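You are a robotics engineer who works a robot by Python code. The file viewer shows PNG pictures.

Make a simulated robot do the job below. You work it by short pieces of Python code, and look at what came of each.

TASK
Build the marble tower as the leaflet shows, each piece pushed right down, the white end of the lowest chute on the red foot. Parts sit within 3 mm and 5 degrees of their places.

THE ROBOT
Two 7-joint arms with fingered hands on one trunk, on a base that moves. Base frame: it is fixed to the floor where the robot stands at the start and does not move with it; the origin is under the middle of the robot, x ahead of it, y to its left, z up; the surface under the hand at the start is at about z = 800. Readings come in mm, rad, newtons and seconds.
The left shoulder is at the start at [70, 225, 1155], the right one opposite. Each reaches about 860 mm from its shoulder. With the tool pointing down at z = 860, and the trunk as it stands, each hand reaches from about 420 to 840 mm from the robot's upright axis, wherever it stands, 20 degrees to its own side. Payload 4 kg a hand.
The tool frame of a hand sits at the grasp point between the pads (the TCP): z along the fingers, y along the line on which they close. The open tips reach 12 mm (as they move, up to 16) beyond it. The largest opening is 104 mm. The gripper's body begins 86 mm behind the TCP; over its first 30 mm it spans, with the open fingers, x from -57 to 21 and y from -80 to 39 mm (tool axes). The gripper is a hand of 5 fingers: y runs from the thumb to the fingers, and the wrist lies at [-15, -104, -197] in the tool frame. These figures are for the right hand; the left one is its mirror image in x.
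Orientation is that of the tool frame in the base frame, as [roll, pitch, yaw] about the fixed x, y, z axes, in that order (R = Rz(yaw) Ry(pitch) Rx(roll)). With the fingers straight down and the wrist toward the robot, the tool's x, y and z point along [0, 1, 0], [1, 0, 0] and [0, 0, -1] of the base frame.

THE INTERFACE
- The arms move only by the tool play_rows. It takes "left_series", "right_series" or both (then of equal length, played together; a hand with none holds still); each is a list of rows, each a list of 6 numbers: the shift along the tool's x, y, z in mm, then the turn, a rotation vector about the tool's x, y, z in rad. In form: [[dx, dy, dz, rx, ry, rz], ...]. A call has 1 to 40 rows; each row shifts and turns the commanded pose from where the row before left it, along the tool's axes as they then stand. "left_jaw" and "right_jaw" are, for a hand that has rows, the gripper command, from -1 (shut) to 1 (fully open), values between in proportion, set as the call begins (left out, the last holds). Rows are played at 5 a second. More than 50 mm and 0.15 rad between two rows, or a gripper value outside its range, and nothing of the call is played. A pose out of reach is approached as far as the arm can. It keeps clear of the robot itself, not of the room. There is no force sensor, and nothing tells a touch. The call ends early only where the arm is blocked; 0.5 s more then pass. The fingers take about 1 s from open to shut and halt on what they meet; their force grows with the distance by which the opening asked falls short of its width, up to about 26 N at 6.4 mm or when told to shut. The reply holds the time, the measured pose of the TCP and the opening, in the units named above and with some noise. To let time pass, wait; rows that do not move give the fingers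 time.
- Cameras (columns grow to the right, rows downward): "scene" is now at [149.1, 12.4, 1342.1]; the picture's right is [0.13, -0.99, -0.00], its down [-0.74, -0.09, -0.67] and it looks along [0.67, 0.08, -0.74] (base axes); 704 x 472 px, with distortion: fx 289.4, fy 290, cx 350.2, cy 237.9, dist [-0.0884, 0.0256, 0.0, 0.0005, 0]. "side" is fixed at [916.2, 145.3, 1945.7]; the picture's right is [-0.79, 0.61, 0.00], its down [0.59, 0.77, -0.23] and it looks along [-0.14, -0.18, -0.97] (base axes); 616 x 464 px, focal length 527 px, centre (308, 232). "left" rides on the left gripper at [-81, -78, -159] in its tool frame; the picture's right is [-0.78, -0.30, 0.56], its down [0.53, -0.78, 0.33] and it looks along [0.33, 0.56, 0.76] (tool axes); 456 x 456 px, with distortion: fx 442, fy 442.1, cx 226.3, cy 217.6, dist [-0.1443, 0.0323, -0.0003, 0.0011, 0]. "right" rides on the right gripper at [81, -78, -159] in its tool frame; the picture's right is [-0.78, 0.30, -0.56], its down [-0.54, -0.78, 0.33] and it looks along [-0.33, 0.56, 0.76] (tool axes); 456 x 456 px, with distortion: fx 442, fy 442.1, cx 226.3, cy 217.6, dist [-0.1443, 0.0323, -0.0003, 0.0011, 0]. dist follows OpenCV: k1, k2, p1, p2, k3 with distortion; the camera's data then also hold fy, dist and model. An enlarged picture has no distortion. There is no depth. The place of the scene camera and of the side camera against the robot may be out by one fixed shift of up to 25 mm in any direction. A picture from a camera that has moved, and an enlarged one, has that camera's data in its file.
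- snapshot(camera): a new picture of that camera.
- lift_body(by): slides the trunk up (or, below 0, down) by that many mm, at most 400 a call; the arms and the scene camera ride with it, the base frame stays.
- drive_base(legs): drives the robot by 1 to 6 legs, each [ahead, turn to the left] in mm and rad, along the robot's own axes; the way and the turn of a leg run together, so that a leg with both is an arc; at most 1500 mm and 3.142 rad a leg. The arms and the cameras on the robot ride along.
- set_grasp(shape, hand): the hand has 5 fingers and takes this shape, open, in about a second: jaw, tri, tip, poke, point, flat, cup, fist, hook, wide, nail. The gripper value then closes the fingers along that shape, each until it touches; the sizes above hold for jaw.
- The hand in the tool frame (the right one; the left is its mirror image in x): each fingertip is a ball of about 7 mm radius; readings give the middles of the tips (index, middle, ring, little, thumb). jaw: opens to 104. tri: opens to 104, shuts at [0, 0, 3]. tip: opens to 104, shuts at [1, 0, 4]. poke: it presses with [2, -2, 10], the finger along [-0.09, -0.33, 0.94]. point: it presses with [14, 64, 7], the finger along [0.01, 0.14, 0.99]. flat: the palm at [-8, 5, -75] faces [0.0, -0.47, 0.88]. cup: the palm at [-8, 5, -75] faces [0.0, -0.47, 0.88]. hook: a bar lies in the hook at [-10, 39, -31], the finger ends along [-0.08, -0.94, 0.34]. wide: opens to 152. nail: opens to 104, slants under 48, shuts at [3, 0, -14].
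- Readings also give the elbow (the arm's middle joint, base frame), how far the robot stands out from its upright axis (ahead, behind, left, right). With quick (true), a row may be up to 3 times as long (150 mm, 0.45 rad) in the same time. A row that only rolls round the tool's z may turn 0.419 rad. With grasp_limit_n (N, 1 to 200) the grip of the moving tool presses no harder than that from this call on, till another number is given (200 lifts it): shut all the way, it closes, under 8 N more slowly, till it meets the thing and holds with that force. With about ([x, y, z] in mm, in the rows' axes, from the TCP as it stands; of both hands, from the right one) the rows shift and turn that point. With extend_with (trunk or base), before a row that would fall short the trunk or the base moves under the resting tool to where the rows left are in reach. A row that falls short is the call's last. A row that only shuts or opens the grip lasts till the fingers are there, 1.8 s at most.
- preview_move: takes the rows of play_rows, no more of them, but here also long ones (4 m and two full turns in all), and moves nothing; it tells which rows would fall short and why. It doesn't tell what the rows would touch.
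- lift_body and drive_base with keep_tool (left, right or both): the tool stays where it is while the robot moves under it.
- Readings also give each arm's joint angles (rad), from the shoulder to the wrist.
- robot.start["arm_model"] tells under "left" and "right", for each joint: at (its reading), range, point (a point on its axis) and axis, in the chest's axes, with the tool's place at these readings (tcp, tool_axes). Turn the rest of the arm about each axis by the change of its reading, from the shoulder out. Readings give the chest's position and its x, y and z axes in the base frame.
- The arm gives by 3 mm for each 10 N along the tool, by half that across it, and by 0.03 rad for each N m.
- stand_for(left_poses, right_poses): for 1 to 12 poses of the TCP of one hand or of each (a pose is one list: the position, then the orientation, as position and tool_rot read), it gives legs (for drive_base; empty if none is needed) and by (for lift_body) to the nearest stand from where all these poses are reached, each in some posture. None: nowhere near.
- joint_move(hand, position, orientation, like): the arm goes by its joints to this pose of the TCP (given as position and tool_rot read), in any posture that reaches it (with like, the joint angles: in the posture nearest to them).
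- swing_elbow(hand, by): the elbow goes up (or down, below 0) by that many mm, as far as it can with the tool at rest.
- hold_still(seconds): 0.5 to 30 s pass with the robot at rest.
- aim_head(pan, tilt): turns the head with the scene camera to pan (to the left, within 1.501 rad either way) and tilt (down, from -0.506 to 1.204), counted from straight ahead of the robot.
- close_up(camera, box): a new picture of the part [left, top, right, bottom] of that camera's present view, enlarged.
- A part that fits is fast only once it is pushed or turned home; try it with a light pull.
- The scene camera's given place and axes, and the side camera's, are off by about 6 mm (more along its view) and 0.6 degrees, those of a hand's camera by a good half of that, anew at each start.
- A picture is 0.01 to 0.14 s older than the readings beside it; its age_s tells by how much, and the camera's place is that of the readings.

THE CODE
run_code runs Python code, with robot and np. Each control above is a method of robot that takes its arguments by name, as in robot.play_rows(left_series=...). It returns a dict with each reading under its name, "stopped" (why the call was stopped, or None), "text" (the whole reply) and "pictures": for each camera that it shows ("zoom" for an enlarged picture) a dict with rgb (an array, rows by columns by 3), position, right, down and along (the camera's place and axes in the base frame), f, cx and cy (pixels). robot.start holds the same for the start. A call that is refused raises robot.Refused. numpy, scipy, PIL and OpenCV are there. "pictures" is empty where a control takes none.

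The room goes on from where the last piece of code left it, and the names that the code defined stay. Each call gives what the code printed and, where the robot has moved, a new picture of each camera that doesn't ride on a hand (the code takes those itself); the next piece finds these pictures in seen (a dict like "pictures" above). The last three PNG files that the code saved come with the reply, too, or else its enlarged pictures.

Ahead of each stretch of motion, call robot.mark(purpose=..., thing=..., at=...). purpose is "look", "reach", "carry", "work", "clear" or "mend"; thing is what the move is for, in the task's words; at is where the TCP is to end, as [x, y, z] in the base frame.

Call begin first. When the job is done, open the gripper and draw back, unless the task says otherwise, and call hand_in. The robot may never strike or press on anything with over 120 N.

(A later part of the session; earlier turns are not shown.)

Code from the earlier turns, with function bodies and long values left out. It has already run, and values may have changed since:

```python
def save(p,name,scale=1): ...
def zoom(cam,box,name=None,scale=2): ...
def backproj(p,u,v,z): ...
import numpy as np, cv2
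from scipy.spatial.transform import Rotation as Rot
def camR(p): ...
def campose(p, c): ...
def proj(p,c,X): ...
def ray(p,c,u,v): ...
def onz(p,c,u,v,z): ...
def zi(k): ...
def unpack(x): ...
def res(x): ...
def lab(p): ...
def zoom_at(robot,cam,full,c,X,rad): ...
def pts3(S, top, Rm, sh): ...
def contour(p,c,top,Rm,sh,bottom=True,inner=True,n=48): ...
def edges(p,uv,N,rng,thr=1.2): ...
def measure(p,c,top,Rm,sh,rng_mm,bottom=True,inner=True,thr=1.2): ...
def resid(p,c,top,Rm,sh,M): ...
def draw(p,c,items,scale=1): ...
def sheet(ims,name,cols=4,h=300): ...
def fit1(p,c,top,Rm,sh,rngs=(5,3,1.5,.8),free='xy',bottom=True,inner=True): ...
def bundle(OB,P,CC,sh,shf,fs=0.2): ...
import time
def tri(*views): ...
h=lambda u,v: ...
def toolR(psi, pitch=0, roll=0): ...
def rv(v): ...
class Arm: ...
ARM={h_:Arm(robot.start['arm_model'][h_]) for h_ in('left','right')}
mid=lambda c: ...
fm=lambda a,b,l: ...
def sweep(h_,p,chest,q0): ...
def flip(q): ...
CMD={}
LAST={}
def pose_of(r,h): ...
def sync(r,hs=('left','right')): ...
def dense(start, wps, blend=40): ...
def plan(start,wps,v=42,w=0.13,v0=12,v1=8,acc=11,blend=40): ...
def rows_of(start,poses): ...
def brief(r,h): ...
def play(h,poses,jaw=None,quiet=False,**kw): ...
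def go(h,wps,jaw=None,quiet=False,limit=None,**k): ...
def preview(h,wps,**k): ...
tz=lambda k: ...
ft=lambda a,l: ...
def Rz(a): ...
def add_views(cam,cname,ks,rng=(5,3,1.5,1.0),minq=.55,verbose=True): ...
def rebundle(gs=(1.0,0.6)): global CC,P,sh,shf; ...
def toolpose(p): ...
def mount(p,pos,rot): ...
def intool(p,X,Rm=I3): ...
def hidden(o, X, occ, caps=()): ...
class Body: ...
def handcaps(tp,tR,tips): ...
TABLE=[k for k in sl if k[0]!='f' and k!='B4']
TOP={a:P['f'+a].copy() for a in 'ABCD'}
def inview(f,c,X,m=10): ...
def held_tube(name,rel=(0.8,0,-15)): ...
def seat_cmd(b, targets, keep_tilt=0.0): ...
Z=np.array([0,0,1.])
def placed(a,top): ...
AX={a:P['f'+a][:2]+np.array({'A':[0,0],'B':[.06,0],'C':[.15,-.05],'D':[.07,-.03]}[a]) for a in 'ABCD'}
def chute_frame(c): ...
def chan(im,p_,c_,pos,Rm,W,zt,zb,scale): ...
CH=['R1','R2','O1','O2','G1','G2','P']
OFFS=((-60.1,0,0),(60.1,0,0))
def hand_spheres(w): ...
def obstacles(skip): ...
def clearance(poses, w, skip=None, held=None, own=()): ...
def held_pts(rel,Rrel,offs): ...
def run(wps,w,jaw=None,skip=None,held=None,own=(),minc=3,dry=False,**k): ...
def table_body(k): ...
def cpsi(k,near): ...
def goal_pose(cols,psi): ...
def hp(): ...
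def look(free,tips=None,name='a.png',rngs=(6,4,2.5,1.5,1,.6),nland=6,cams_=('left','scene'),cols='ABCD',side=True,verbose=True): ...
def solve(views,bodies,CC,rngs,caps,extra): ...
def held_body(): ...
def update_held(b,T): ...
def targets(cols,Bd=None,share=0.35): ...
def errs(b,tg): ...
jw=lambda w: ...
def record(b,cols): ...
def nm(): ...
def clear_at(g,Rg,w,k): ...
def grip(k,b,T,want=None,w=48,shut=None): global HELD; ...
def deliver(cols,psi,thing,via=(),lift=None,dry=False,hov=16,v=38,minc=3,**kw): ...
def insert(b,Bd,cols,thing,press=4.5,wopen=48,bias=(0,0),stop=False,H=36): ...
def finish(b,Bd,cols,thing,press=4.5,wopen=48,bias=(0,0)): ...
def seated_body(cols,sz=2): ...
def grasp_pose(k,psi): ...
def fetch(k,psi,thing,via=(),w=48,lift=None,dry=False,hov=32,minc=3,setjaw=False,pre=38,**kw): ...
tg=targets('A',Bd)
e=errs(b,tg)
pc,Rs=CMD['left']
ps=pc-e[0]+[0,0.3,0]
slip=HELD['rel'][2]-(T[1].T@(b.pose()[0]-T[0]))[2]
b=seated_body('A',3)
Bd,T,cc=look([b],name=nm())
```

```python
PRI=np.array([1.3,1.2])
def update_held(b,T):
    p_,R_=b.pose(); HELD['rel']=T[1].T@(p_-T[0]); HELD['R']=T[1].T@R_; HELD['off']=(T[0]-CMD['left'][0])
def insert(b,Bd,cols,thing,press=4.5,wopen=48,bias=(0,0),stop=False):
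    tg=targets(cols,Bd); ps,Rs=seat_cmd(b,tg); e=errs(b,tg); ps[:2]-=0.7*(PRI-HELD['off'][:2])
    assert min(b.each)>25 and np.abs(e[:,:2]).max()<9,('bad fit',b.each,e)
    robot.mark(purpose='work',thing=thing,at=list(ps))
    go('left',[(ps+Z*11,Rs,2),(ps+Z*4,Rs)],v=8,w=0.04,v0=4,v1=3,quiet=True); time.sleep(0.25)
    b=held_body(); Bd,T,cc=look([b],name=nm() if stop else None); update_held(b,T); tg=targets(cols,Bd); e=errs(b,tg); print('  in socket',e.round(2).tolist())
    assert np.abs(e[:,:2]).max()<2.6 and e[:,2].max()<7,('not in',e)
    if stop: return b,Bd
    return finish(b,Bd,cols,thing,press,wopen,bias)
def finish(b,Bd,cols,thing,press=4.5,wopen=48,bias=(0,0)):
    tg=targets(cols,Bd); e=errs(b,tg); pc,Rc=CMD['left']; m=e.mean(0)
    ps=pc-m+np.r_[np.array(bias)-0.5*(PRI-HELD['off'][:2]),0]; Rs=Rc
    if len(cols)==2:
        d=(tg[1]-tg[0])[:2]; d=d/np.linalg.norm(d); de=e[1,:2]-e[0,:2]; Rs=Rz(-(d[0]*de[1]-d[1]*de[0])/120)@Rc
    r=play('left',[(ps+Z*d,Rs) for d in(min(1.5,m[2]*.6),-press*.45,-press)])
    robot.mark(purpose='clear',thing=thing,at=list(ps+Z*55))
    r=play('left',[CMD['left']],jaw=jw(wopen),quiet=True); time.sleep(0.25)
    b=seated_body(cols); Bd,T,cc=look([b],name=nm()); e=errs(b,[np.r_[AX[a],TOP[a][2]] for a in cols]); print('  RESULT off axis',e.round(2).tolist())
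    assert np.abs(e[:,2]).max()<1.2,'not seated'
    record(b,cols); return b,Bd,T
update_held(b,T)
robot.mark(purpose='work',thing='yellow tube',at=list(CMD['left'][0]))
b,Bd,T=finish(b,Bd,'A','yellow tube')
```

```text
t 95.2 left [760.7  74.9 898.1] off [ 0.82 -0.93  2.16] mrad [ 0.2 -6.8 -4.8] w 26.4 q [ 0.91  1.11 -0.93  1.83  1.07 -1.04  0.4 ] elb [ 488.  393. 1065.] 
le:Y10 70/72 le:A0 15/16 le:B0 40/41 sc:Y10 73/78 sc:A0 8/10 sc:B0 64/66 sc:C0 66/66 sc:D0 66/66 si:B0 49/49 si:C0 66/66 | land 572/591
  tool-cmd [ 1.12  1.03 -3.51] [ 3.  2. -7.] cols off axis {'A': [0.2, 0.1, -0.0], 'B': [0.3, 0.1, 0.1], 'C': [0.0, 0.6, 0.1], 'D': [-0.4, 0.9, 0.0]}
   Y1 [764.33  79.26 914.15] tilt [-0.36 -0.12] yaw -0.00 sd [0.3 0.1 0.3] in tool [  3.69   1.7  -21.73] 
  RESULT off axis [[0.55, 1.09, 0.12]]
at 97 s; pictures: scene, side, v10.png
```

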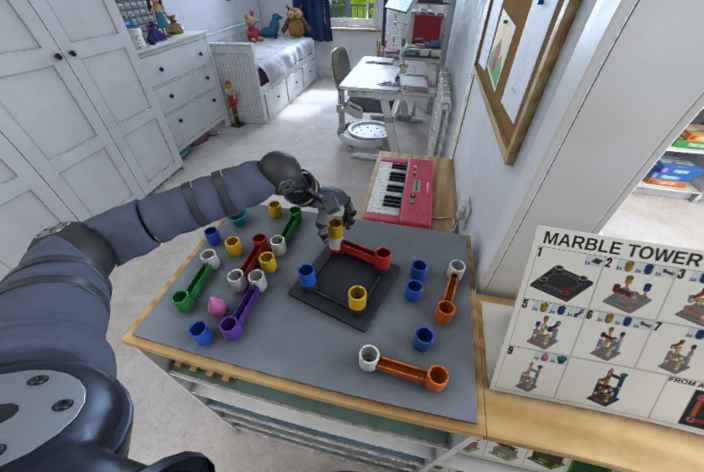

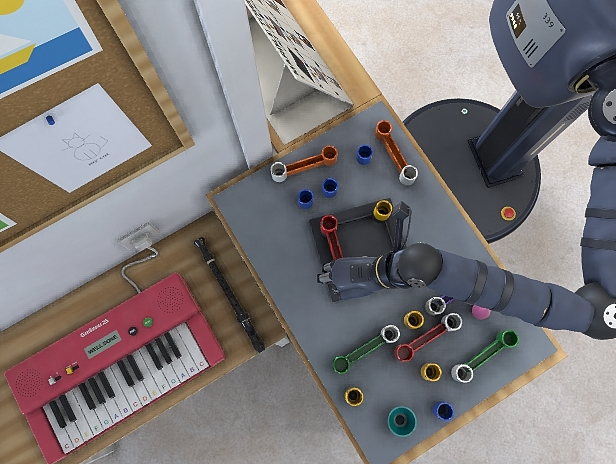

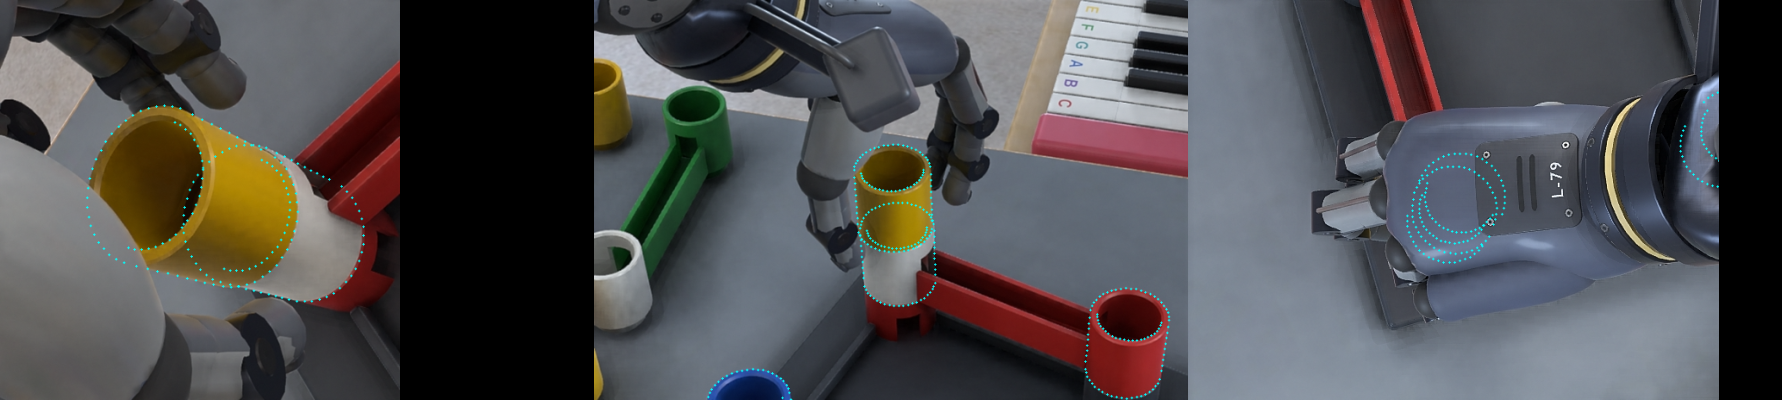

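```python
LASTREL=[T[1].T@(b.pose()[0]-T[0])*[1,1,0]]
_finish=finish
def finish(b,Bd,cols,*a,**k):
    b,Bd,T=_finish(b,Bd,cols,*a,**k); LASTREL[0]=T[1].T@(b.pose()[0]-T[0])*[len(cols)==1,1,0]; return b,Bd,T
def fetch(k,psi,thing,via=(),w=48,lift=None,dry=False,hov=32,minc=2.5,setjaw=False,pre=38,**kw):
    if k in CH: psi=cpsi(k,psi)
    g,Rg=grasp_pose(k,psi); c0,R0=CMD['left']
    top=max(t[2] for t in TOP.values()); zs=lift or top+46; c1=c0+R0@LASTREL[0]*0.8
    wps=[(np.r_[c1[:2],zs],R0,20)]+list(via)+[(g+Z*(hov+pre),Rg,30),(g+Z*hov,Rg)]
    print('at grasp',clear_at(g,Rg,w,k))
    if dry: run(wps,w,skip=k,dry=True,**kw); return
    robot.mark(purpose='reach',thing=thing,at=list(g))
    run(wps,w,jaw=jw(w) if setjaw else None,skip=k,minc=minc,**kw); time.sleep(0.3)
    b=table_body(k); Bd,T,cc=look([b],name=nm())
    return b,T
def grip(k,b,T,want=None,w=48,shut=None):
    ch=k in CH; want=np.array(want if want is not None else((0.8,-0.5,-22) if ch else (0,-.4,-15)),float); shut=shut or (11 if ch else 23.5)
    pc,Rc=CMD['left']; p_,R_=b.pose(); Rg=Rc
    if ch:
        a=np.arctan2(R_[1,0],R_[0,0])-np.arctan2(T[1][1,0],T[1][0,0]); a=(a+np.pi/2)%np.pi-np.pi/2; Rg=Rz(a)@Rc
    tgt=pc+(p_-Rg@want)-T[0]; dz=pc[2]-tgt[2]
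    assert np.linalg.norm((tgt-pc)[:2])<7 and b.good>50,('piece off',tgt-pc,b.good)
    poses=plan(CMD['left'],[(tgt+Z*(dz-5),Rg,4),(tgt,Rg)],v=16,v0=6,v1=6)
    print('grip clearance',clearance(poses,w,k)[:3]); play('left',poses,quiet=True)
    r=play('left',[CMD['left']],jaw=jw(shut)); print('  tips',[r['left_fingertips'][i] for i in(0,1,4)])
    assert r['left_width']>shut-0.3,'nothing held?'
    global HELD
    HELD=dict(k=k,rel=want,R=Rg.T@R_,offs=OFFS if ch else ((0,0,0),),w=shut+4)
    for kk in(k,k+'w',k+'c'):
        if kk in TABLE: TABLE.remove(kk)
    return r
b,T=fetch('B1',-62,'blue tube',via=[((728,-85,945),toolR(-58),40)],pre=30)
grip('B1',b,T)
b,Bd=deliver('D',-42,'blue tube',lift=940,via=[((680,20,955),toolR(-52),50)])
```

```text
at grasp [(15.8, 'B2', 2), (18.6, 'B', 2), (18.9, 'O1w', 2)]
11 rows, clearance [(5.3, 'A', 1), (23.9, 'B2', 11), (27.9, 'B', 11), (31.9, 'O1w', 11), (31.9, 'ch1', 1)]
t 99.3 left [ 716.6 -120.9  867.1] off [ 0.02 -1.18 -1.33] mrad [-0.4  2.  -3.7] w 48.1 q [ 1.02  0.64 -1.06  1.64  1.07 -1.1   0.12] elb [ 552.  255. 1017.] 
le:B10 80/80 sc:B10 74/75 sc:B0 61/66 sc:A0 9/11 sc:C0 66/66 sc:D0 66/66 si:B10 12/13 si:B0 49/49 si:A0 46/49 si:D0 48/48 | land 688/703
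  tool-cmd [ 0.43 -0.25 -2.56] [ 2.  3. -3.] cols off axis {'A': [0.2, 1.2, -0.0], 'B': [0.4, 0.2, 0.0], 'C': [0.1, 0.6, 0.1], 'D': [-0.6, 0.8, 0.1]}
   B1 [ 717.77 -117.55  848.99] tilt [-0.01  0.  ] yaw 0.00 sd [0.1 0.1 0.1] in tool [ 1.83 -1.74 16.88] 
grip clearance [(16.4, 'B', 3), (17.6, 'B2', 3), (21.0, 'O1w', 3)]
t 101.4 left [ 719.2 -115.4  836.8] off [1.67 2.25 0.25] mrad [-0.4  2.  -3.7] w 26.8 q [ 0.97  0.64 -1.07  1.61  1.04 -1.04  0.09] elb [ 546.  260. 1005.] 
  tips [[-9.0, 23.6, 4.1], [8.7, 19.4, 2.6], [0.0, -19.5, 1.4]]
12 rows, clearance [(9.4, 'held:D', 12), (19.2, 'B2', 1), (22.3, 'B', 1), (24.6, 'held:B2', 1), (28.8, 'D', 12)]
t 104.3 left [653.8 123.9 914.9] off [ 2.7   2.75 -2.53] mrad [-1.8  2.5 -2.8] w 27.7 q [ 0.77  1.49 -0.88  2.2   1.23 -0.91  0.39] elb [ 416.  462. 1132.] 
le:B10 79/79 le:D0 37/37 le:A0 24/24 le:B0 60/63 le:C0 50/50 sc:B10 76/77 sc:D0 46/47 sc:A0 66/66 sc:B0 64/66 sc:C0 66/66 si:A0 49/49 si:B0 48/48 si:C0 66/66 | land 420/447
  tool-cmd [ 2.14  3.42 -2.58] [-1.  1. -4.] cols off axis {'A': [0.3, 1.1, 0.0], 'B': [0.3, 0.2, -0.0], 'C': [0.1, 0.6, 0.2], 'D': [-0.6, 0.8, 0.1]}
   B1 [652.57 121.76 931.14] tilt [1.52 0.52] yaw -0.01 sd [0.2 0.2 0.3] in tool [ -2.55   1.39 -16.28] 
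[[-0.37 -2.06 17.06]]
at 104 s; pictures: scene, side, v11.png, v12.png
```

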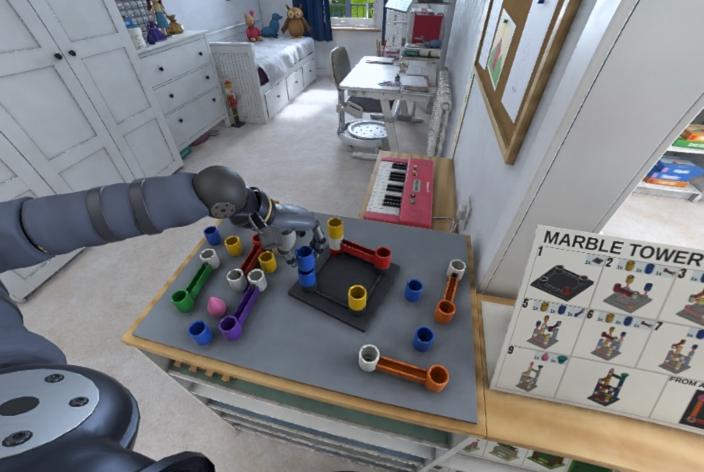

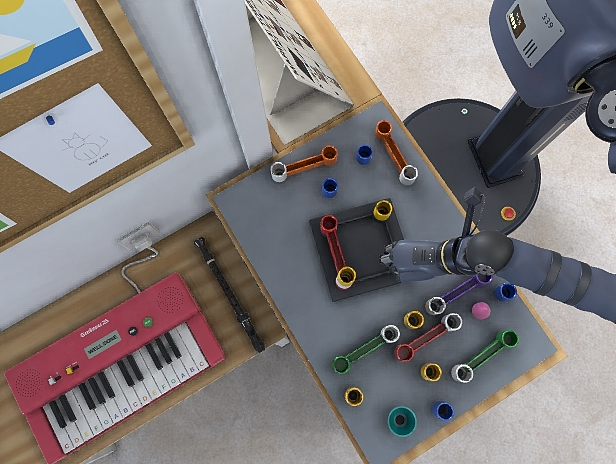

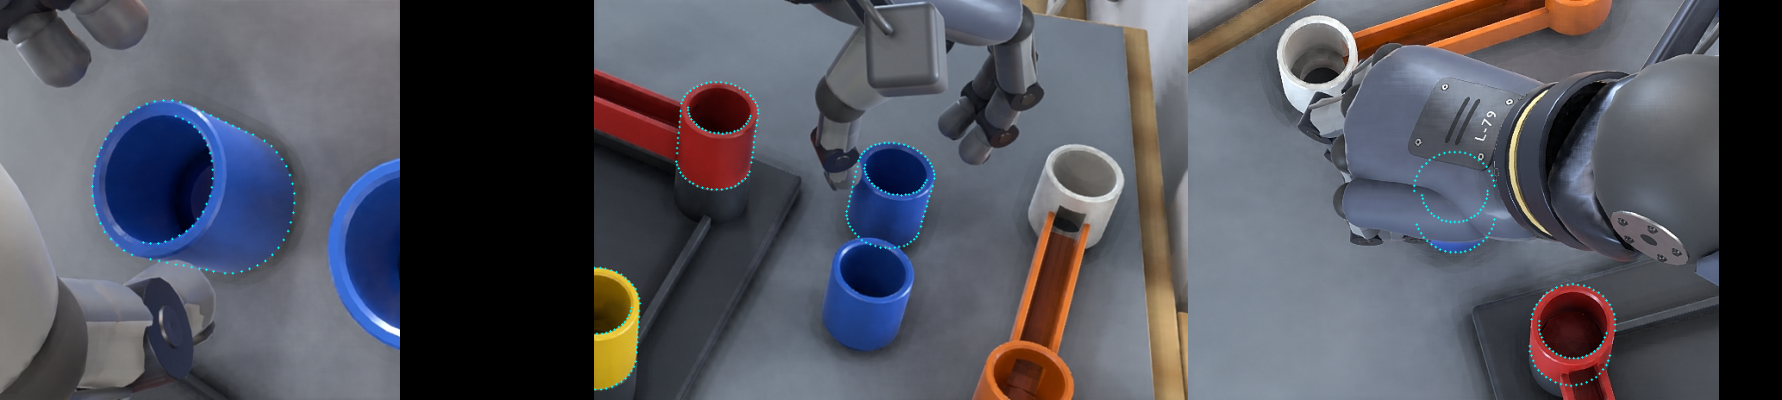

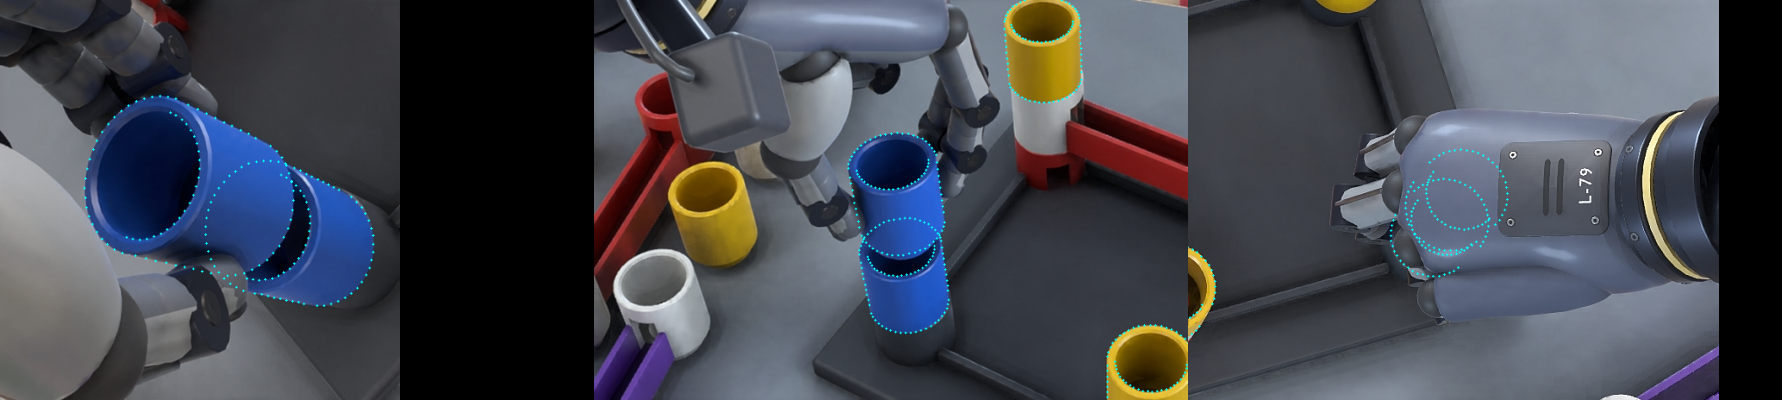

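```python
b,Bd,T=insert(b,Bd,'D','blue tube')
```

```text
le:B10 74/77 le:D0 23/25 le:A0 24/24 le:B0 62/63 le:C0 56/56 sc:B10 77/80 sc:D0 25/32 sc:A0 66/66 sc:B0 65/66 sc:C0 66/66 si:A0 48/49 si:B0 49/49 si:C0 66/66 | land 370/395
  tool-cmd [ 1.63  2.02 -2.18] [-2.  3. -5.] cols off axis {'A': [0.3, 1.1, 0.1], 'B': [0.3, 0.1, -0.1], 'C': [0.1, 0.6, 0.2], 'D': [-0.8, 0.8, -0.0]}
   B1 [651.56 123.42 918.38] tilt [-0.82 -0.26] yaw -0.00 sd [0.2 0.2 0.3] in tool [ -3.03   1.19 -16.27] 
  in socket [[0.16, 0.09, 4.39]]
t 106.4 left [654.  123.8 897.7] off [ 2.53 -1.07  2.25] mrad [-1.5 -5.4 -4.1] w 28.1 q [ 0.72  1.49 -0.91  2.21  1.13 -0.85  0.43] elb [ 408.  465. 1131.] 
le:B10 70/73 le:D0 15/15 le:A0 23/23 le:B0 59/60 le:C0 58/58 sc:B10 66/69 sc:D0 16/16 sc:A0 66/66 sc:B0 64/66 sc:C0 66/66 si:A0 48/49 si:B0 49/49 si:C0 66/66 | land 345/383
  tool-cmd [ 1.44  1.63 -2.05] [-1.  3. -5.] cols off axis {'A': [0.2, 1.1, 0.0], 'B': [0.3, 0.1, -0.1], 'C': [0.1, 0.6, 0.2], 'D': [-0.7, 0.1, 0.0]}
   B1 [651.23 122.96 914.32] tilt [-0.01 -0.03] yaw -0.00 sd [0.3 0.2 0.3] in tool [ -3.3    1.4  -20.98] 
  RESULT off axis [[-0.96, -0.24, 0.29]]
at 108 s; pictures: scene, side, v13.png
```

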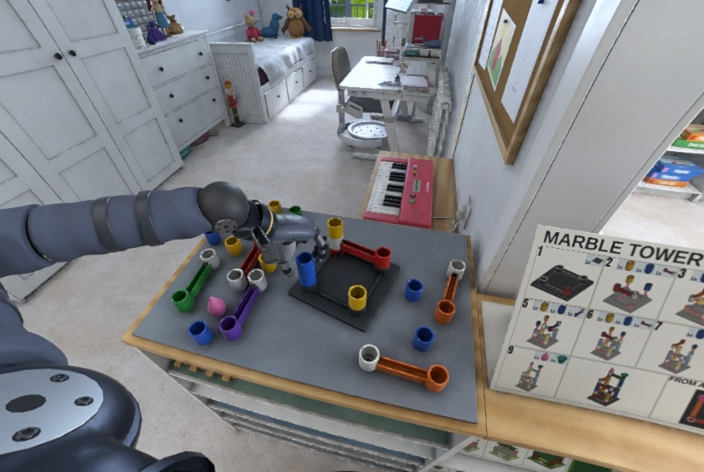

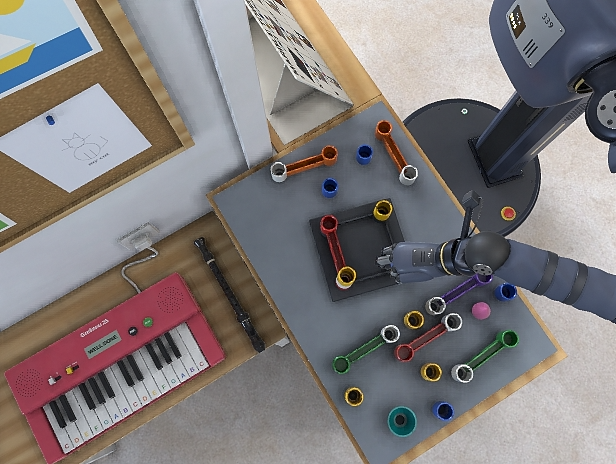

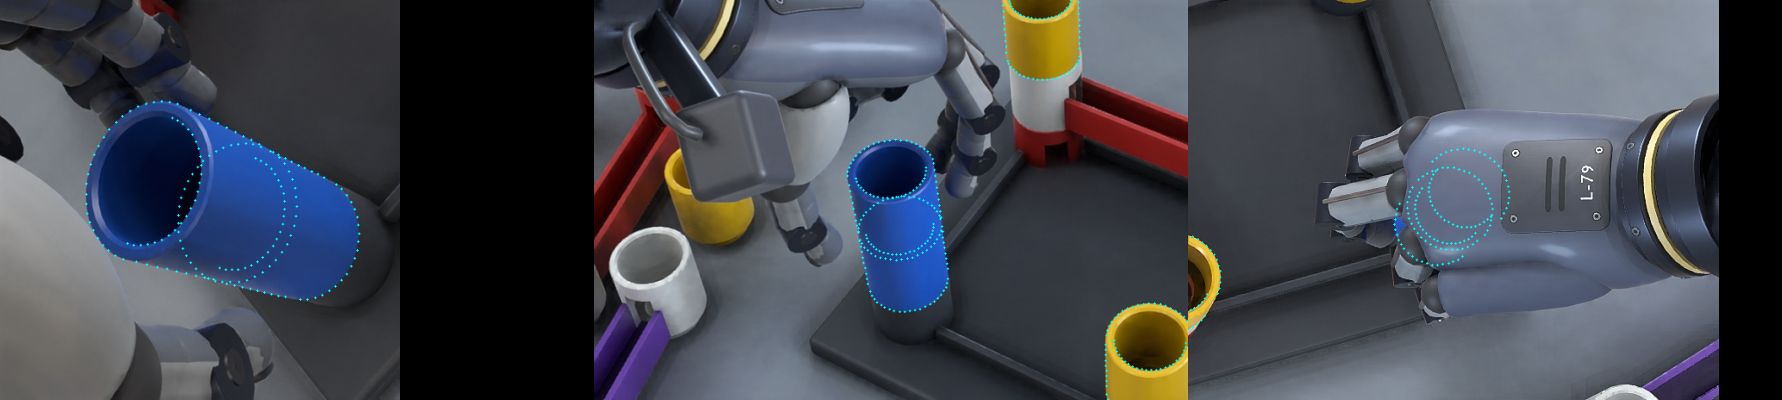

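```python
def grip(k,b,T,want=None,w=48,shut=None,narrow=False):
    ch=k in CH; want=np.array(want if want is not None else((0,-0.7,-22) if ch else (0,-.2,-15)),float); shut=shut or (11 if ch else 23.5)
    pc,Rc=CMD['left']; p_,R_=b.pose(); Rg=Rc
    if ch:
        a=np.arctan2(R_[1,0],R_[0,0])-np.arctan2(T[1][1,0],T[1][0,0]); a=(a+np.pi/2)%np.pi-np.pi/2; Rg=Rz(a)@Rc
    tgt=pc+(p_-Rg@want)-T[0]; tgt[:2]-=0.5*(PRI-(T[0]-pc)[:2]); dz=pc[2]-tgt[2]
    assert np.linalg.norm((tgt-pc)[:2])<7 and b.good>50,('piece off',tgt-pc,b.good)
    poses=plan(CMD['left'],[(tgt+Z*(dz-5),Rg,4),(tgt,Rg)],v=16,v0=6,v1=6)
    print('grip clearance',clearance(poses,w,k)[:3]); play('left',poses,jaw=jw(w) if narrow else None,quiet=True)
    r=play('left',[CMD['left']],jaw=jw(shut)); print('  tips',[r['left_fingertips'][i] for i in(0,1,4)])
    assert r['left_width']>shut-0.3,'nothing held?'
    global HELD
    HELD=dict(k=k,rel=want,R=Rg.T@R_,offs=OFFS if ch else ((0,0,0),),w=shut+4)
    for kk in(k,k+'w',k+'c'):
        if kk in TABLE: TABLE.remove(kk)
    return r
via=[((660,-30,965),toolR(-80),50)]
fetch('O1',-100,'orange chute',via=via,dry=True)
g,Rg=grasp_pose('O1',cpsi('O1',-100)); print(preview('left',[(CMD['left'][0]+Z*60,CMD['left'][1])]+via+[(g+Z*60,Rg),(g,Rg)])['text'][:30])
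```

```text
at grasp [(12.2, 'wall', 1), (21.8, 'B2', 2), (84.3, 'B', 2)]
15 rows, clearance [(6.3, 'D', 1), (12.2, 'wall', 15), (30.3, 'B2', 15), (54.9, 'A', 1), (65.0, 'B', 10)]
15 rows: every row is in reach
left fingertips at the last pose, as now bent (base frame): [[650.0, -213.0, 824.0], [667.0, -219.0, 824.0], [694.0, -190.0, 885.0], [705.0, -191.0, 892.0], [680.0, -157.0, 826.0]]
every row is in reach
left fin
at 108 s; pictures: scene, side
```

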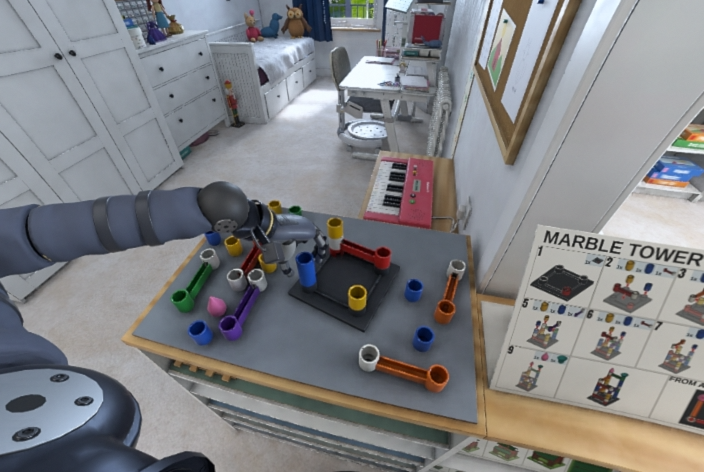

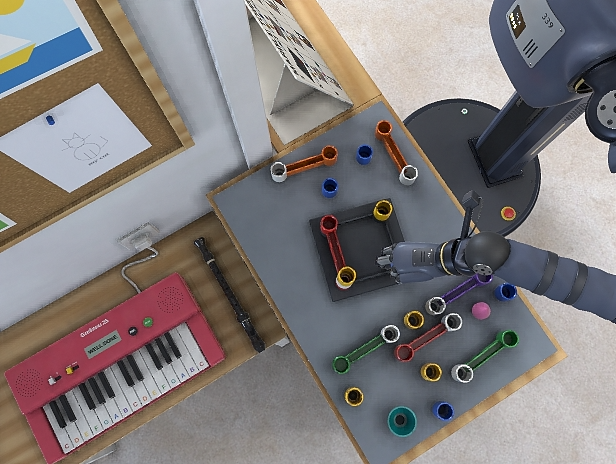

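```python
def arm_path(poses):
    r=LAST['r']; a=ARM['left']; q=np.array(r['left_joint angles']); cp=np.array(r['chest position']); Rc=np.array(r['chest axes']).T; out=[]
    for p_,R_ in poses:
        for it in range(6):
            pp,RR,pts,axs=a.fk(q); e=np.r_[(Rc.T@(p_-cp)-pp)/300,Rot.from_matrix(Rc.T@R_@RR.T).as_rotvec()]
            J=np.r_[np.cross(axs,pp-pts).T/300,axs.T]; q=q+J.T@np.linalg.solve(J@J.T+1e-4*np.eye(6),e)
        pp,RR,pts,axs=a.fk(q); out.append((q.copy(),cp+pts@Rc.T))
    return out
def arm_clear(poses):
    best=(1e9,)
    for i,(q,pts) in enumerate(arm_path(poses)):
        X=np.r_[np.linspace(pts[1],pts[3],12),np.linspace(pts[3],pts[5],14)]
        for a in 'ABCD':
            dh=np.linalg.norm(X[:,:2]-TOP[a][:2],axis=1)-17.5; dz=X[:,2]-TOP[a][2]
            d=np.where((dh>0)&(dz>0),np.hypot(dh,dz),np.maximum(dh,dz)).min()-50
            if d<best[0]: best=(round(float(d)),a,i)
    return best,q.round(2),pts[3].round()
def run(wps,w,jaw=None,skip=None,held=None,own=(),minc=3,dry=False,**k):
    poses=plan(CMD['left'],wps,**k); cl=clearance(poses,w,skip,held,own); ac=arm_clear(poses); print(len(poses),'rows, clearance',cl,'arm',ac)
    rows=rows_of(CMD['left'],poses); t=robot.preview_move(left_series=rows[:40])['text'].split('\n')[0]
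    if 'every row' not in t: print(t)
    if dry: return
    assert cl[0][0]>=minc and 'every row' in t and ac[0][0]>20
    return play('left',poses,jaw)
b,T=fetch('O1',-100,'orange chute',via=via,v=38)
grip('O1',b,T,w=36,narrow=True)
b,Bd=deliver('BC',None,'orange chute',lift=935,via=[((665,-80,945),toolR(-110),40)],v=32)
```

```text
at grasp [(12.2, 'wall', 1), (21.8, 'B2', 2), (84.3, 'B', 2)]
15 rows, clearance [(6.3, 'D', 1), (12.2, 'wall', 15), (30.3, 'B2', 15), (54.9, 'A', 1), (65.1, 'B', 10)] arm ((67, 'D', 14), array([ 1.08,  0.39, -1.05,  1.33,  1.5 , -1.28, -0.81]), array([ 565.,  175., 1016.]))
t 111.5 left [ 667.3 -187.8  861. ] off [-0.38 -0.44 -0.43] mrad [ 1.9  3.6 -7.2] w 47.6 q [ 1.09  0.4  -1.08  1.32  1.53 -1.26 -0.82] elb [ 565.  176. 1022.] 
le:O11 87/88 sc:O10 58/61 sc:O11 84/89 sc:B0 62/65 sc:C0 66/66 sc:D0 52/52 si:O10 76/86 si:O11 19/29 si:A0 46/49 si:B0 49/49 si:D0 48/48 | land 442/467
  tool-cmd [ 0.41  1.13 -3.33] [ 2.  2. -3.] cols off axis {'A': [0.1, 1.2, -0.0], 'B': [0.3, 0.2, 0.1], 'C': [0.1, 0.5, 0.1], 'D': [-1.0, -0.2, 0.0]}
   O1 [ 670.09 -185.41  848.97] tilt [-0.03  0.02] yaw 161.39 sd [0.1 0.1 0.1] in tool [ 1.65 -1.4   9.13] yaw in tool 179.8
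grip clearance [(15.2, 'wall', 1), (26.2, 'B2', 3), (84.5, 'B', 3)]
t 113.7 left [ 670.  -185.2  829.2] off [ 0.99  2.04 -1.1 ] mrad [ 2.5  2.3 -0.6] w 14.9 q [ 1.05  0.38 -1.09  1.28  1.51 -1.22 -0.86] elb [ 559.  175. 1009.] 
  tips [[-9.2, 14.4, 3.9], [8.4, 14.9, 3.2], [-1.3, -13.5, 2.0]]
11 rows, clearance [(9.4, 'held:B', 11), (9.4, 'held:C', 11), (17.9, 'wall', 1), (24.9, 'held:ch1', 11), (34.2, 'B2', 1)] arm ((64, 'D', 0), array([ 1.01,  0.85, -0.92,  1.66,  1.74, -1.41, -0.93]), array([ 534.,  323., 1043.]))
t 116.4 left [662.  -15.1 910. ] off [ 0.47 -1.46 -0.43] mrad [-1.1  2.  -4.7] w 15.2 q [ 1.02  0.85 -0.93  1.66  1.75 -1.41 -0.94] elb [ 536.  320. 1042.] 
le:O11 88/89 le:C0 42/42 sc:O10 4/8 sc:A0 66/66 sc:B0 5/7 sc:O11 81/87 sc:C0 38/42 sc:D0 66/66 si:O10 45/61 si:B0 18/21 si:O11 46/47 si:C0 19/19 si:A0 47/49 | land 691/703
  tool-cmd [ 1.07  1.65 -2.61] [-0.  4. -4.] cols off axis {'A': [0.2, 1.1, 0.1], 'B': [0.4, 0.1, -0.0], 'C': [0.0, 0.5, 0.0], 'D': [-0.8, -0.1, 0.0]}
   O1 [661.56 -12.96 931.37] tilt [-0.23 -0.79] yaw 157.90 sd [0.1 0.1 0.2] in tool [ -0.69   1.33 -23.55] yaw in tool -179.8
[[-1.84 -1.47 17.27]
 [-1.28 -1.27 17.39]]
at 116 s; pictures: scene, side, v14.png, v15.png
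```

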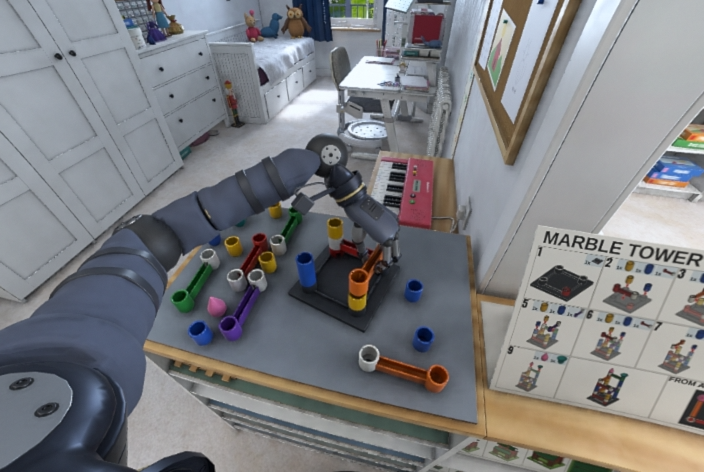

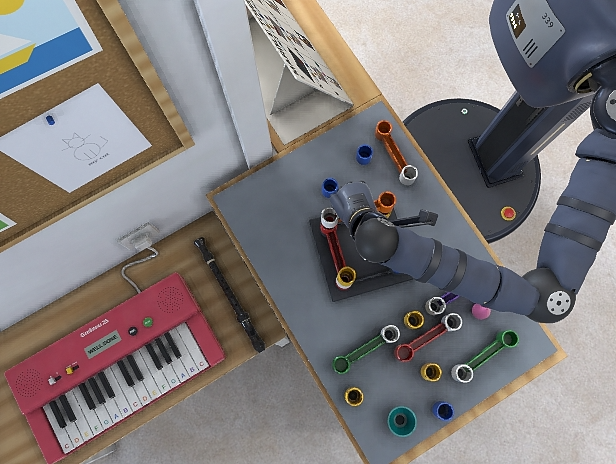

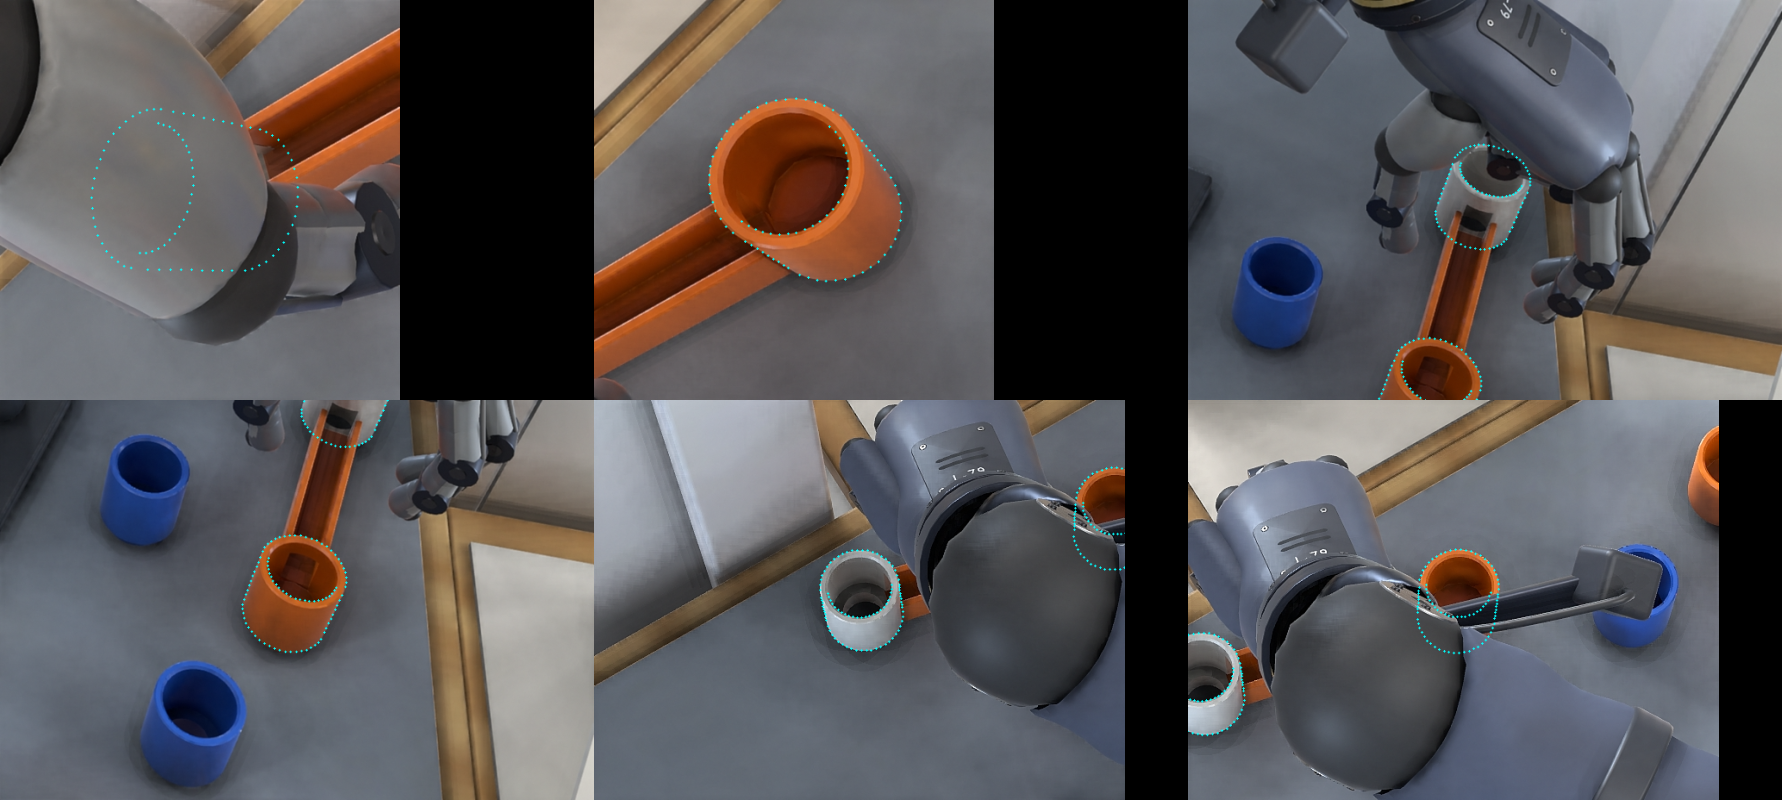

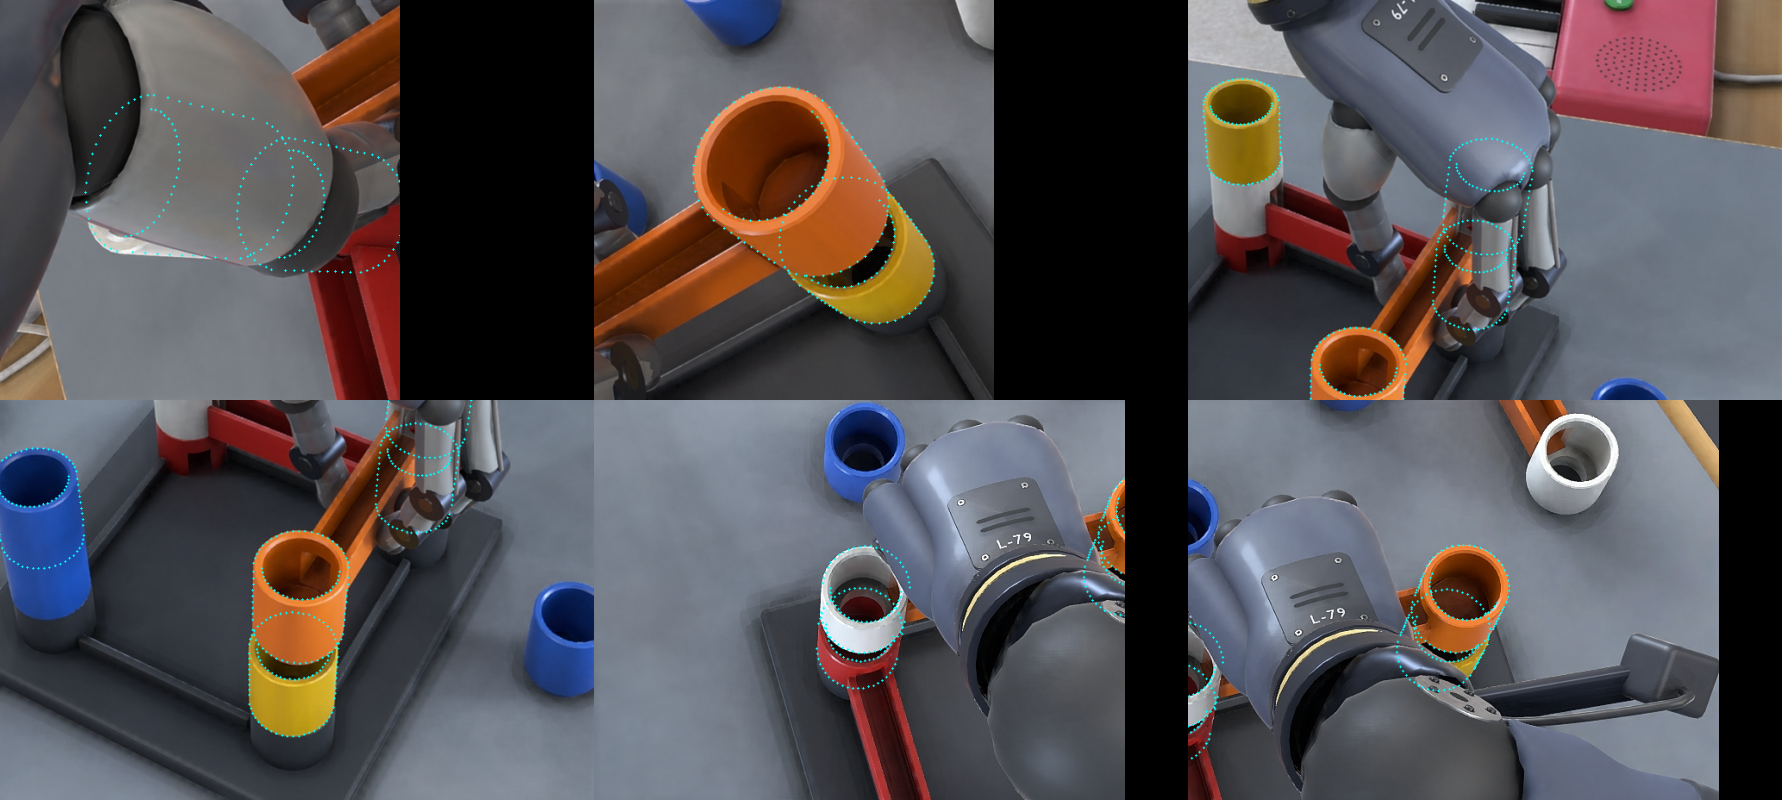

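```python
b,Bd,T=insert(b,Bd,'BC','orange chute')
for psi in(-50,-65,-80,-95,-110): print('B2',psi,clear_at(*grasp_pose('B2',psi),48,'B2'))
```

```text
le:O11 86/87 le:C0 16/16 sc:A0 55/55 sc:O11 80/86 sc:C0 17/17 sc:D0 66/66 si:O10 48/60 si:O11 46/48 si:C0 7/7 si:A0 48/49 | land 595/608
  tool-cmd [ 0.11  1.22 -2.21] [ 5. -2. -9.] cols off axis {'A': [0.2, 1.1, 0.1], 'B': [0.5, 0.1, 0.0], 'C': [0.1, 0.7, 0.0], 'D': [-0.8, -0.1, 0.0]}
   O1 [662.05 -11.19 918.53] tilt [-0.32 -0.26] yaw 157.89 sd [0.1 0.1 0.3] in tool [ -0.71   1.21 -23.61] yaw in tool -179.9
  in socket [[-1.33, -0.04, 4.71], [-0.77, 0.09, 4.29]]
t 118.3 left [663.8 -13.4 892.3] off [ 0.35 -1.63  4.18] mrad [ 3.6 -3.7  3.4] w 15.3 q [ 0.98  0.85 -0.93  1.65  1.74 -1.37 -0.97] elb [ 530.  323. 1038.] 
le:O11 79/81 le:C0 15/15 sc:A0 44/44 sc:B0 4/11 sc:O11 85/86 sc:C0 16/16 sc:D0 66/66 si:O10 49/61 si:O11 45/49 si:C0 9/9 si:A0 46/49 | land 582/596
  tool-cmd [ 1.23  0.98 -3.15] [ 7. -1. -2.] cols off axis {'A': [0.2, 1.0, 0.1], 'B': [0.5, 0.3, 0.0], 'C': [0.1, 0.6, 0.0], 'D': [-0.8, -0.2, 0.0]}
   O1 [663.19 -11.14 914.22] tilt [ 0.12 -0.08] yaw 158.41 sd [0.1 0.1 0.3] in tool [ -1.28   1.09 -29.25] yaw in tool -179.9
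  RESULT off axis [[-0.1, 0.44, 0.05], [-0.06, -0.21, 0.34]]
B2 -50 [(28.4, 'B', 2), (34.3, 'ch2', 2), (35.8, 'C', 2)]
B2 -65 [(24.3, 'B', 2), (32.1, 'ch2', 2), (39.9, 'C', 2)]
B2 -80 [(19.1, 'B', 2), (26.2, 'ch2', 2), (42.1, 'C', 2)]
B2 -95 [(15.8, 'B', 2), (22.1, 'ch2', 2), (42.7, 'ch1', 2)]
B2 -110 [(16.9, 'B', 2), (20.9, 'ch2', 2), (35.9, 'ch1', 2)]
at 120 s; pictures: scene, side, v16.png
```

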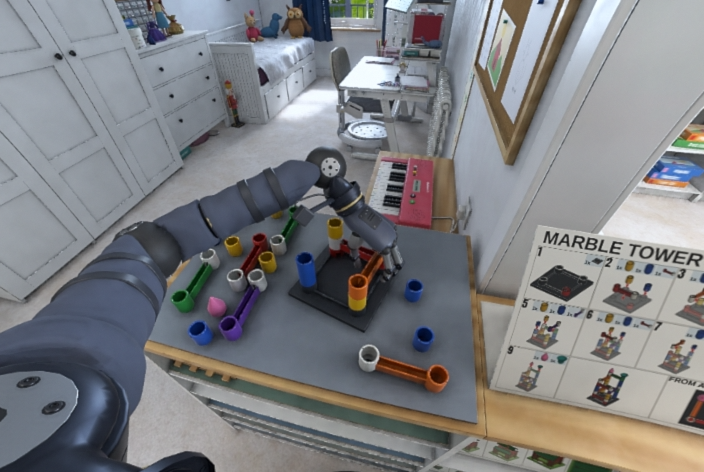

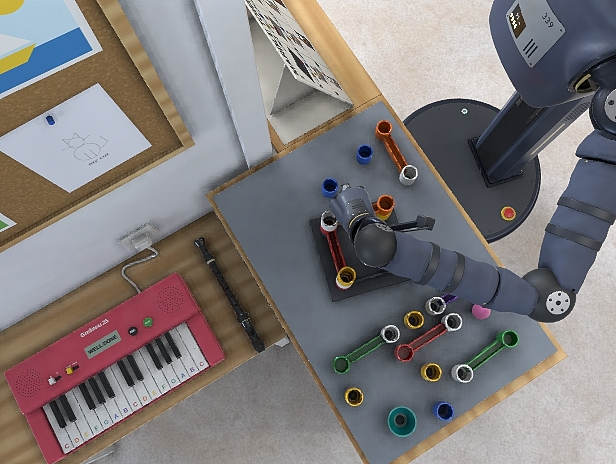

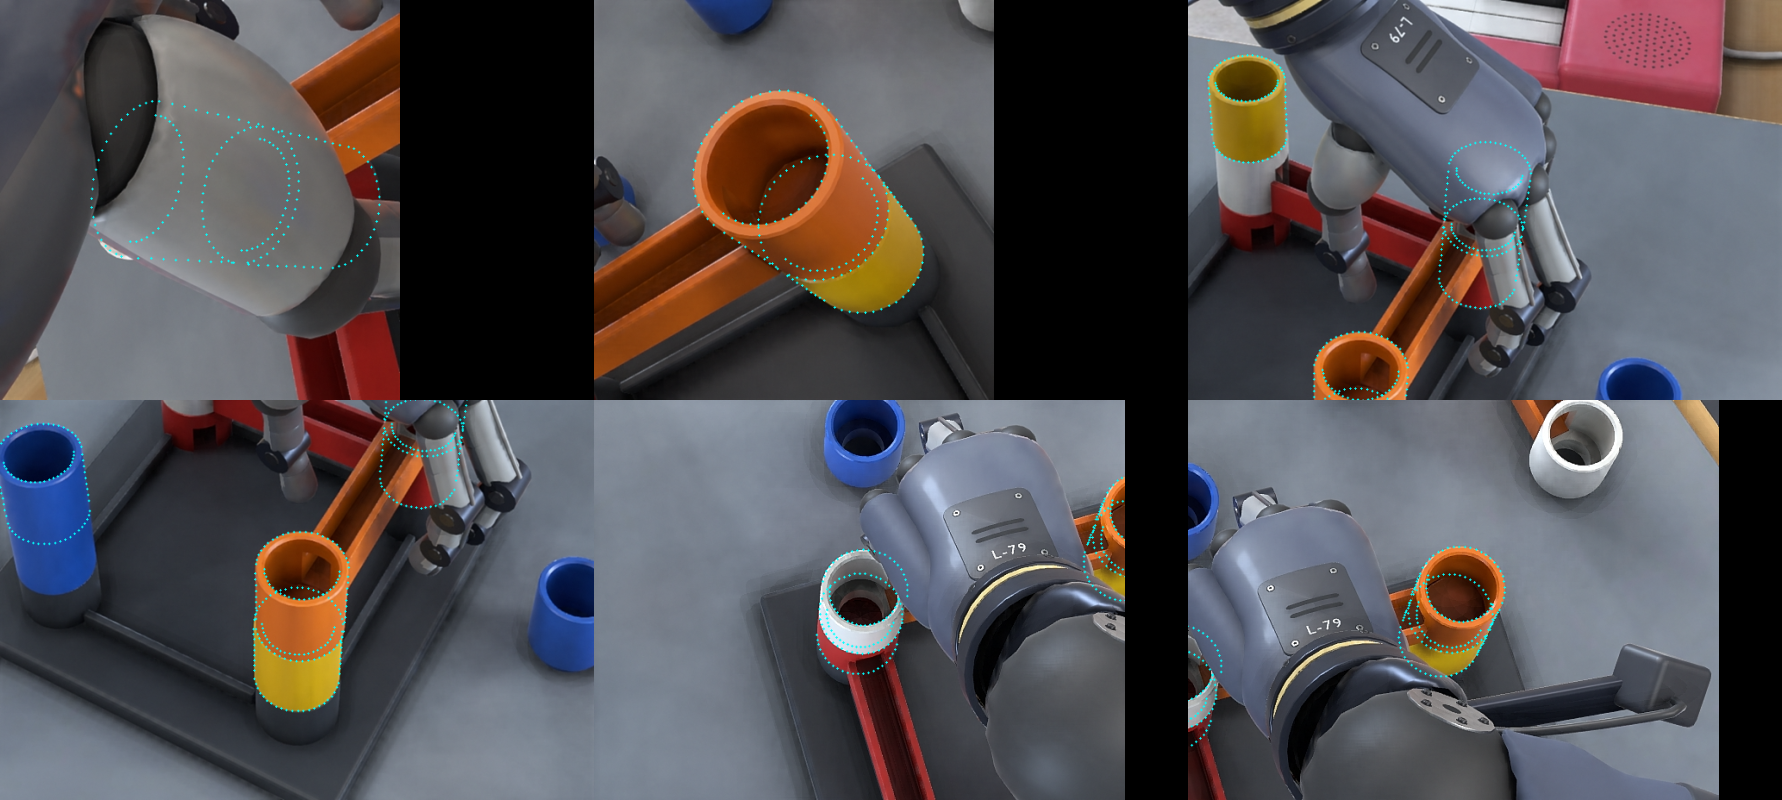

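```python
b,T=fetch('B2',-72,'blue tube',via=[((660,-100,945),toolR(-85),35)],pre=25,lift=955)
grip('B2',b,T)
b,Bd=deliver('B',-55,'blue tube',lift=965,hov=16)
```

```text
at grasp [(22.5, 'B', 2), (29.5, 'ch2', 2), (40.2, 'C', 2)]
11 rows, clearance [(12.8, 'ch2', 1), (18.9, 'B', 1), (36.1, 'C', 1), (50.3, 'ch1', 1), (68.4, 'A', 1)] arm ((86, 'D', 10), array([ 0.98,  0.73, -1.08,  1.83,  1.14, -1.1 ,  0.05]), array([ 542.,  288., 1019.]))
t 122.7 left [ 660.5 -108.5  865.7] off [ 2.17 -1.53 -2.73] mrad [ 2.4 -2.4 -2.2] w 47.6 q [ 0.96  0.72 -1.06  1.82  1.13 -1.1   0.04] elb [ 542.  286. 1015.] 
le:B20 83/83 sc:B20 83/89 sc:B0 18/19 sc:C0 63/64 sc:D0 66/66 si:B20 14/15 si:A0 47/49 si:B0 45/49 si:D0 47/48 | land 397/406
  tool-cmd [ 1.09 -0.07 -4.71] [ 4. -3. -2.] cols off axis {'A': [0.2, 1.1, -0.0], 'B': [0.4, 0.4, 0.0], 'C': [0.1, -0.3, 0.0], 'D': [-0.9, -0.2, 0.1]}
   B2 [ 659.54 -104.74  849.02] tilt [-0.  0.] yaw 0.00 sd [0.2 0.1 0.1] in tool [ 0.78 -2.12 14.71] 
grip clearance [(23.7, 'B', 3), (28.1, 'ch2', 2), (40.7, 'C', 3)]
t 124.8 left [ 658.1 -105.6  837.1] off [-0.31 -0.11 -1.63] mrad [ 3.7 -3.  -2.2] w 29.2 q [ 0.92  0.72 -1.08  1.8   1.1  -1.05  0.02] elb [ 533.  291. 1005.] 
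  tips [[-10.1, 21.9, 3.6], [8.9, 21.7, 3.7], [-1.8, -19.6, 2.6]]
9 rows, clearance [(9.4, 'held:B', 9), (24.9, 'held:ch2', 9), (28.2, 'B', 1), (32.9, 'ch2', 1), (44.5, 'C', 1)] arm ((77, 'D', 0), array([ 1.09,  0.87, -0.94,  1.84,  1.19, -1.25,  0.22]), array([ 540.,  326., 1061.]))
t 127.0 left [718.9 -36.5 952.9] off [ 1.08 -0.9  -0.53] mrad [-3.4  3.8  1.1] w 28.4 q [ 1.08  0.87 -0.94  1.84  1.19 -1.24  0.22] elb [ 540.  325. 1061.] 
le:B20 68/68 le:B0 40/40 sc:B20 72/74 sc:B0 46/50 sc:A0 66/66 sc:C0 63/64 sc:D0 66/66 si:A0 47/49 si:D0 48/48 | land 488/496
  tool-cmd [ 1.18  0.46 -1.47] [-4.  2.  1.] cols off axis {'A': [0.3, 1.0, 0.1], 'B': [0.1, 0.5, 0.1], 'C': [0.1, -0.3, 0.0], 'D': [-0.9, -0.2, 0.1]}
   B2 [721.59 -36.27 966.25] tilt [-0.13 -1.35] yaw -0.00 sd [0.5 0.2 0.4] in tool [  1.43   2.44 -14.28] 
[[ 2.52 -1.94 16.18]]
at 127 s; pictures: scene, side, v17.png, v18.png
```

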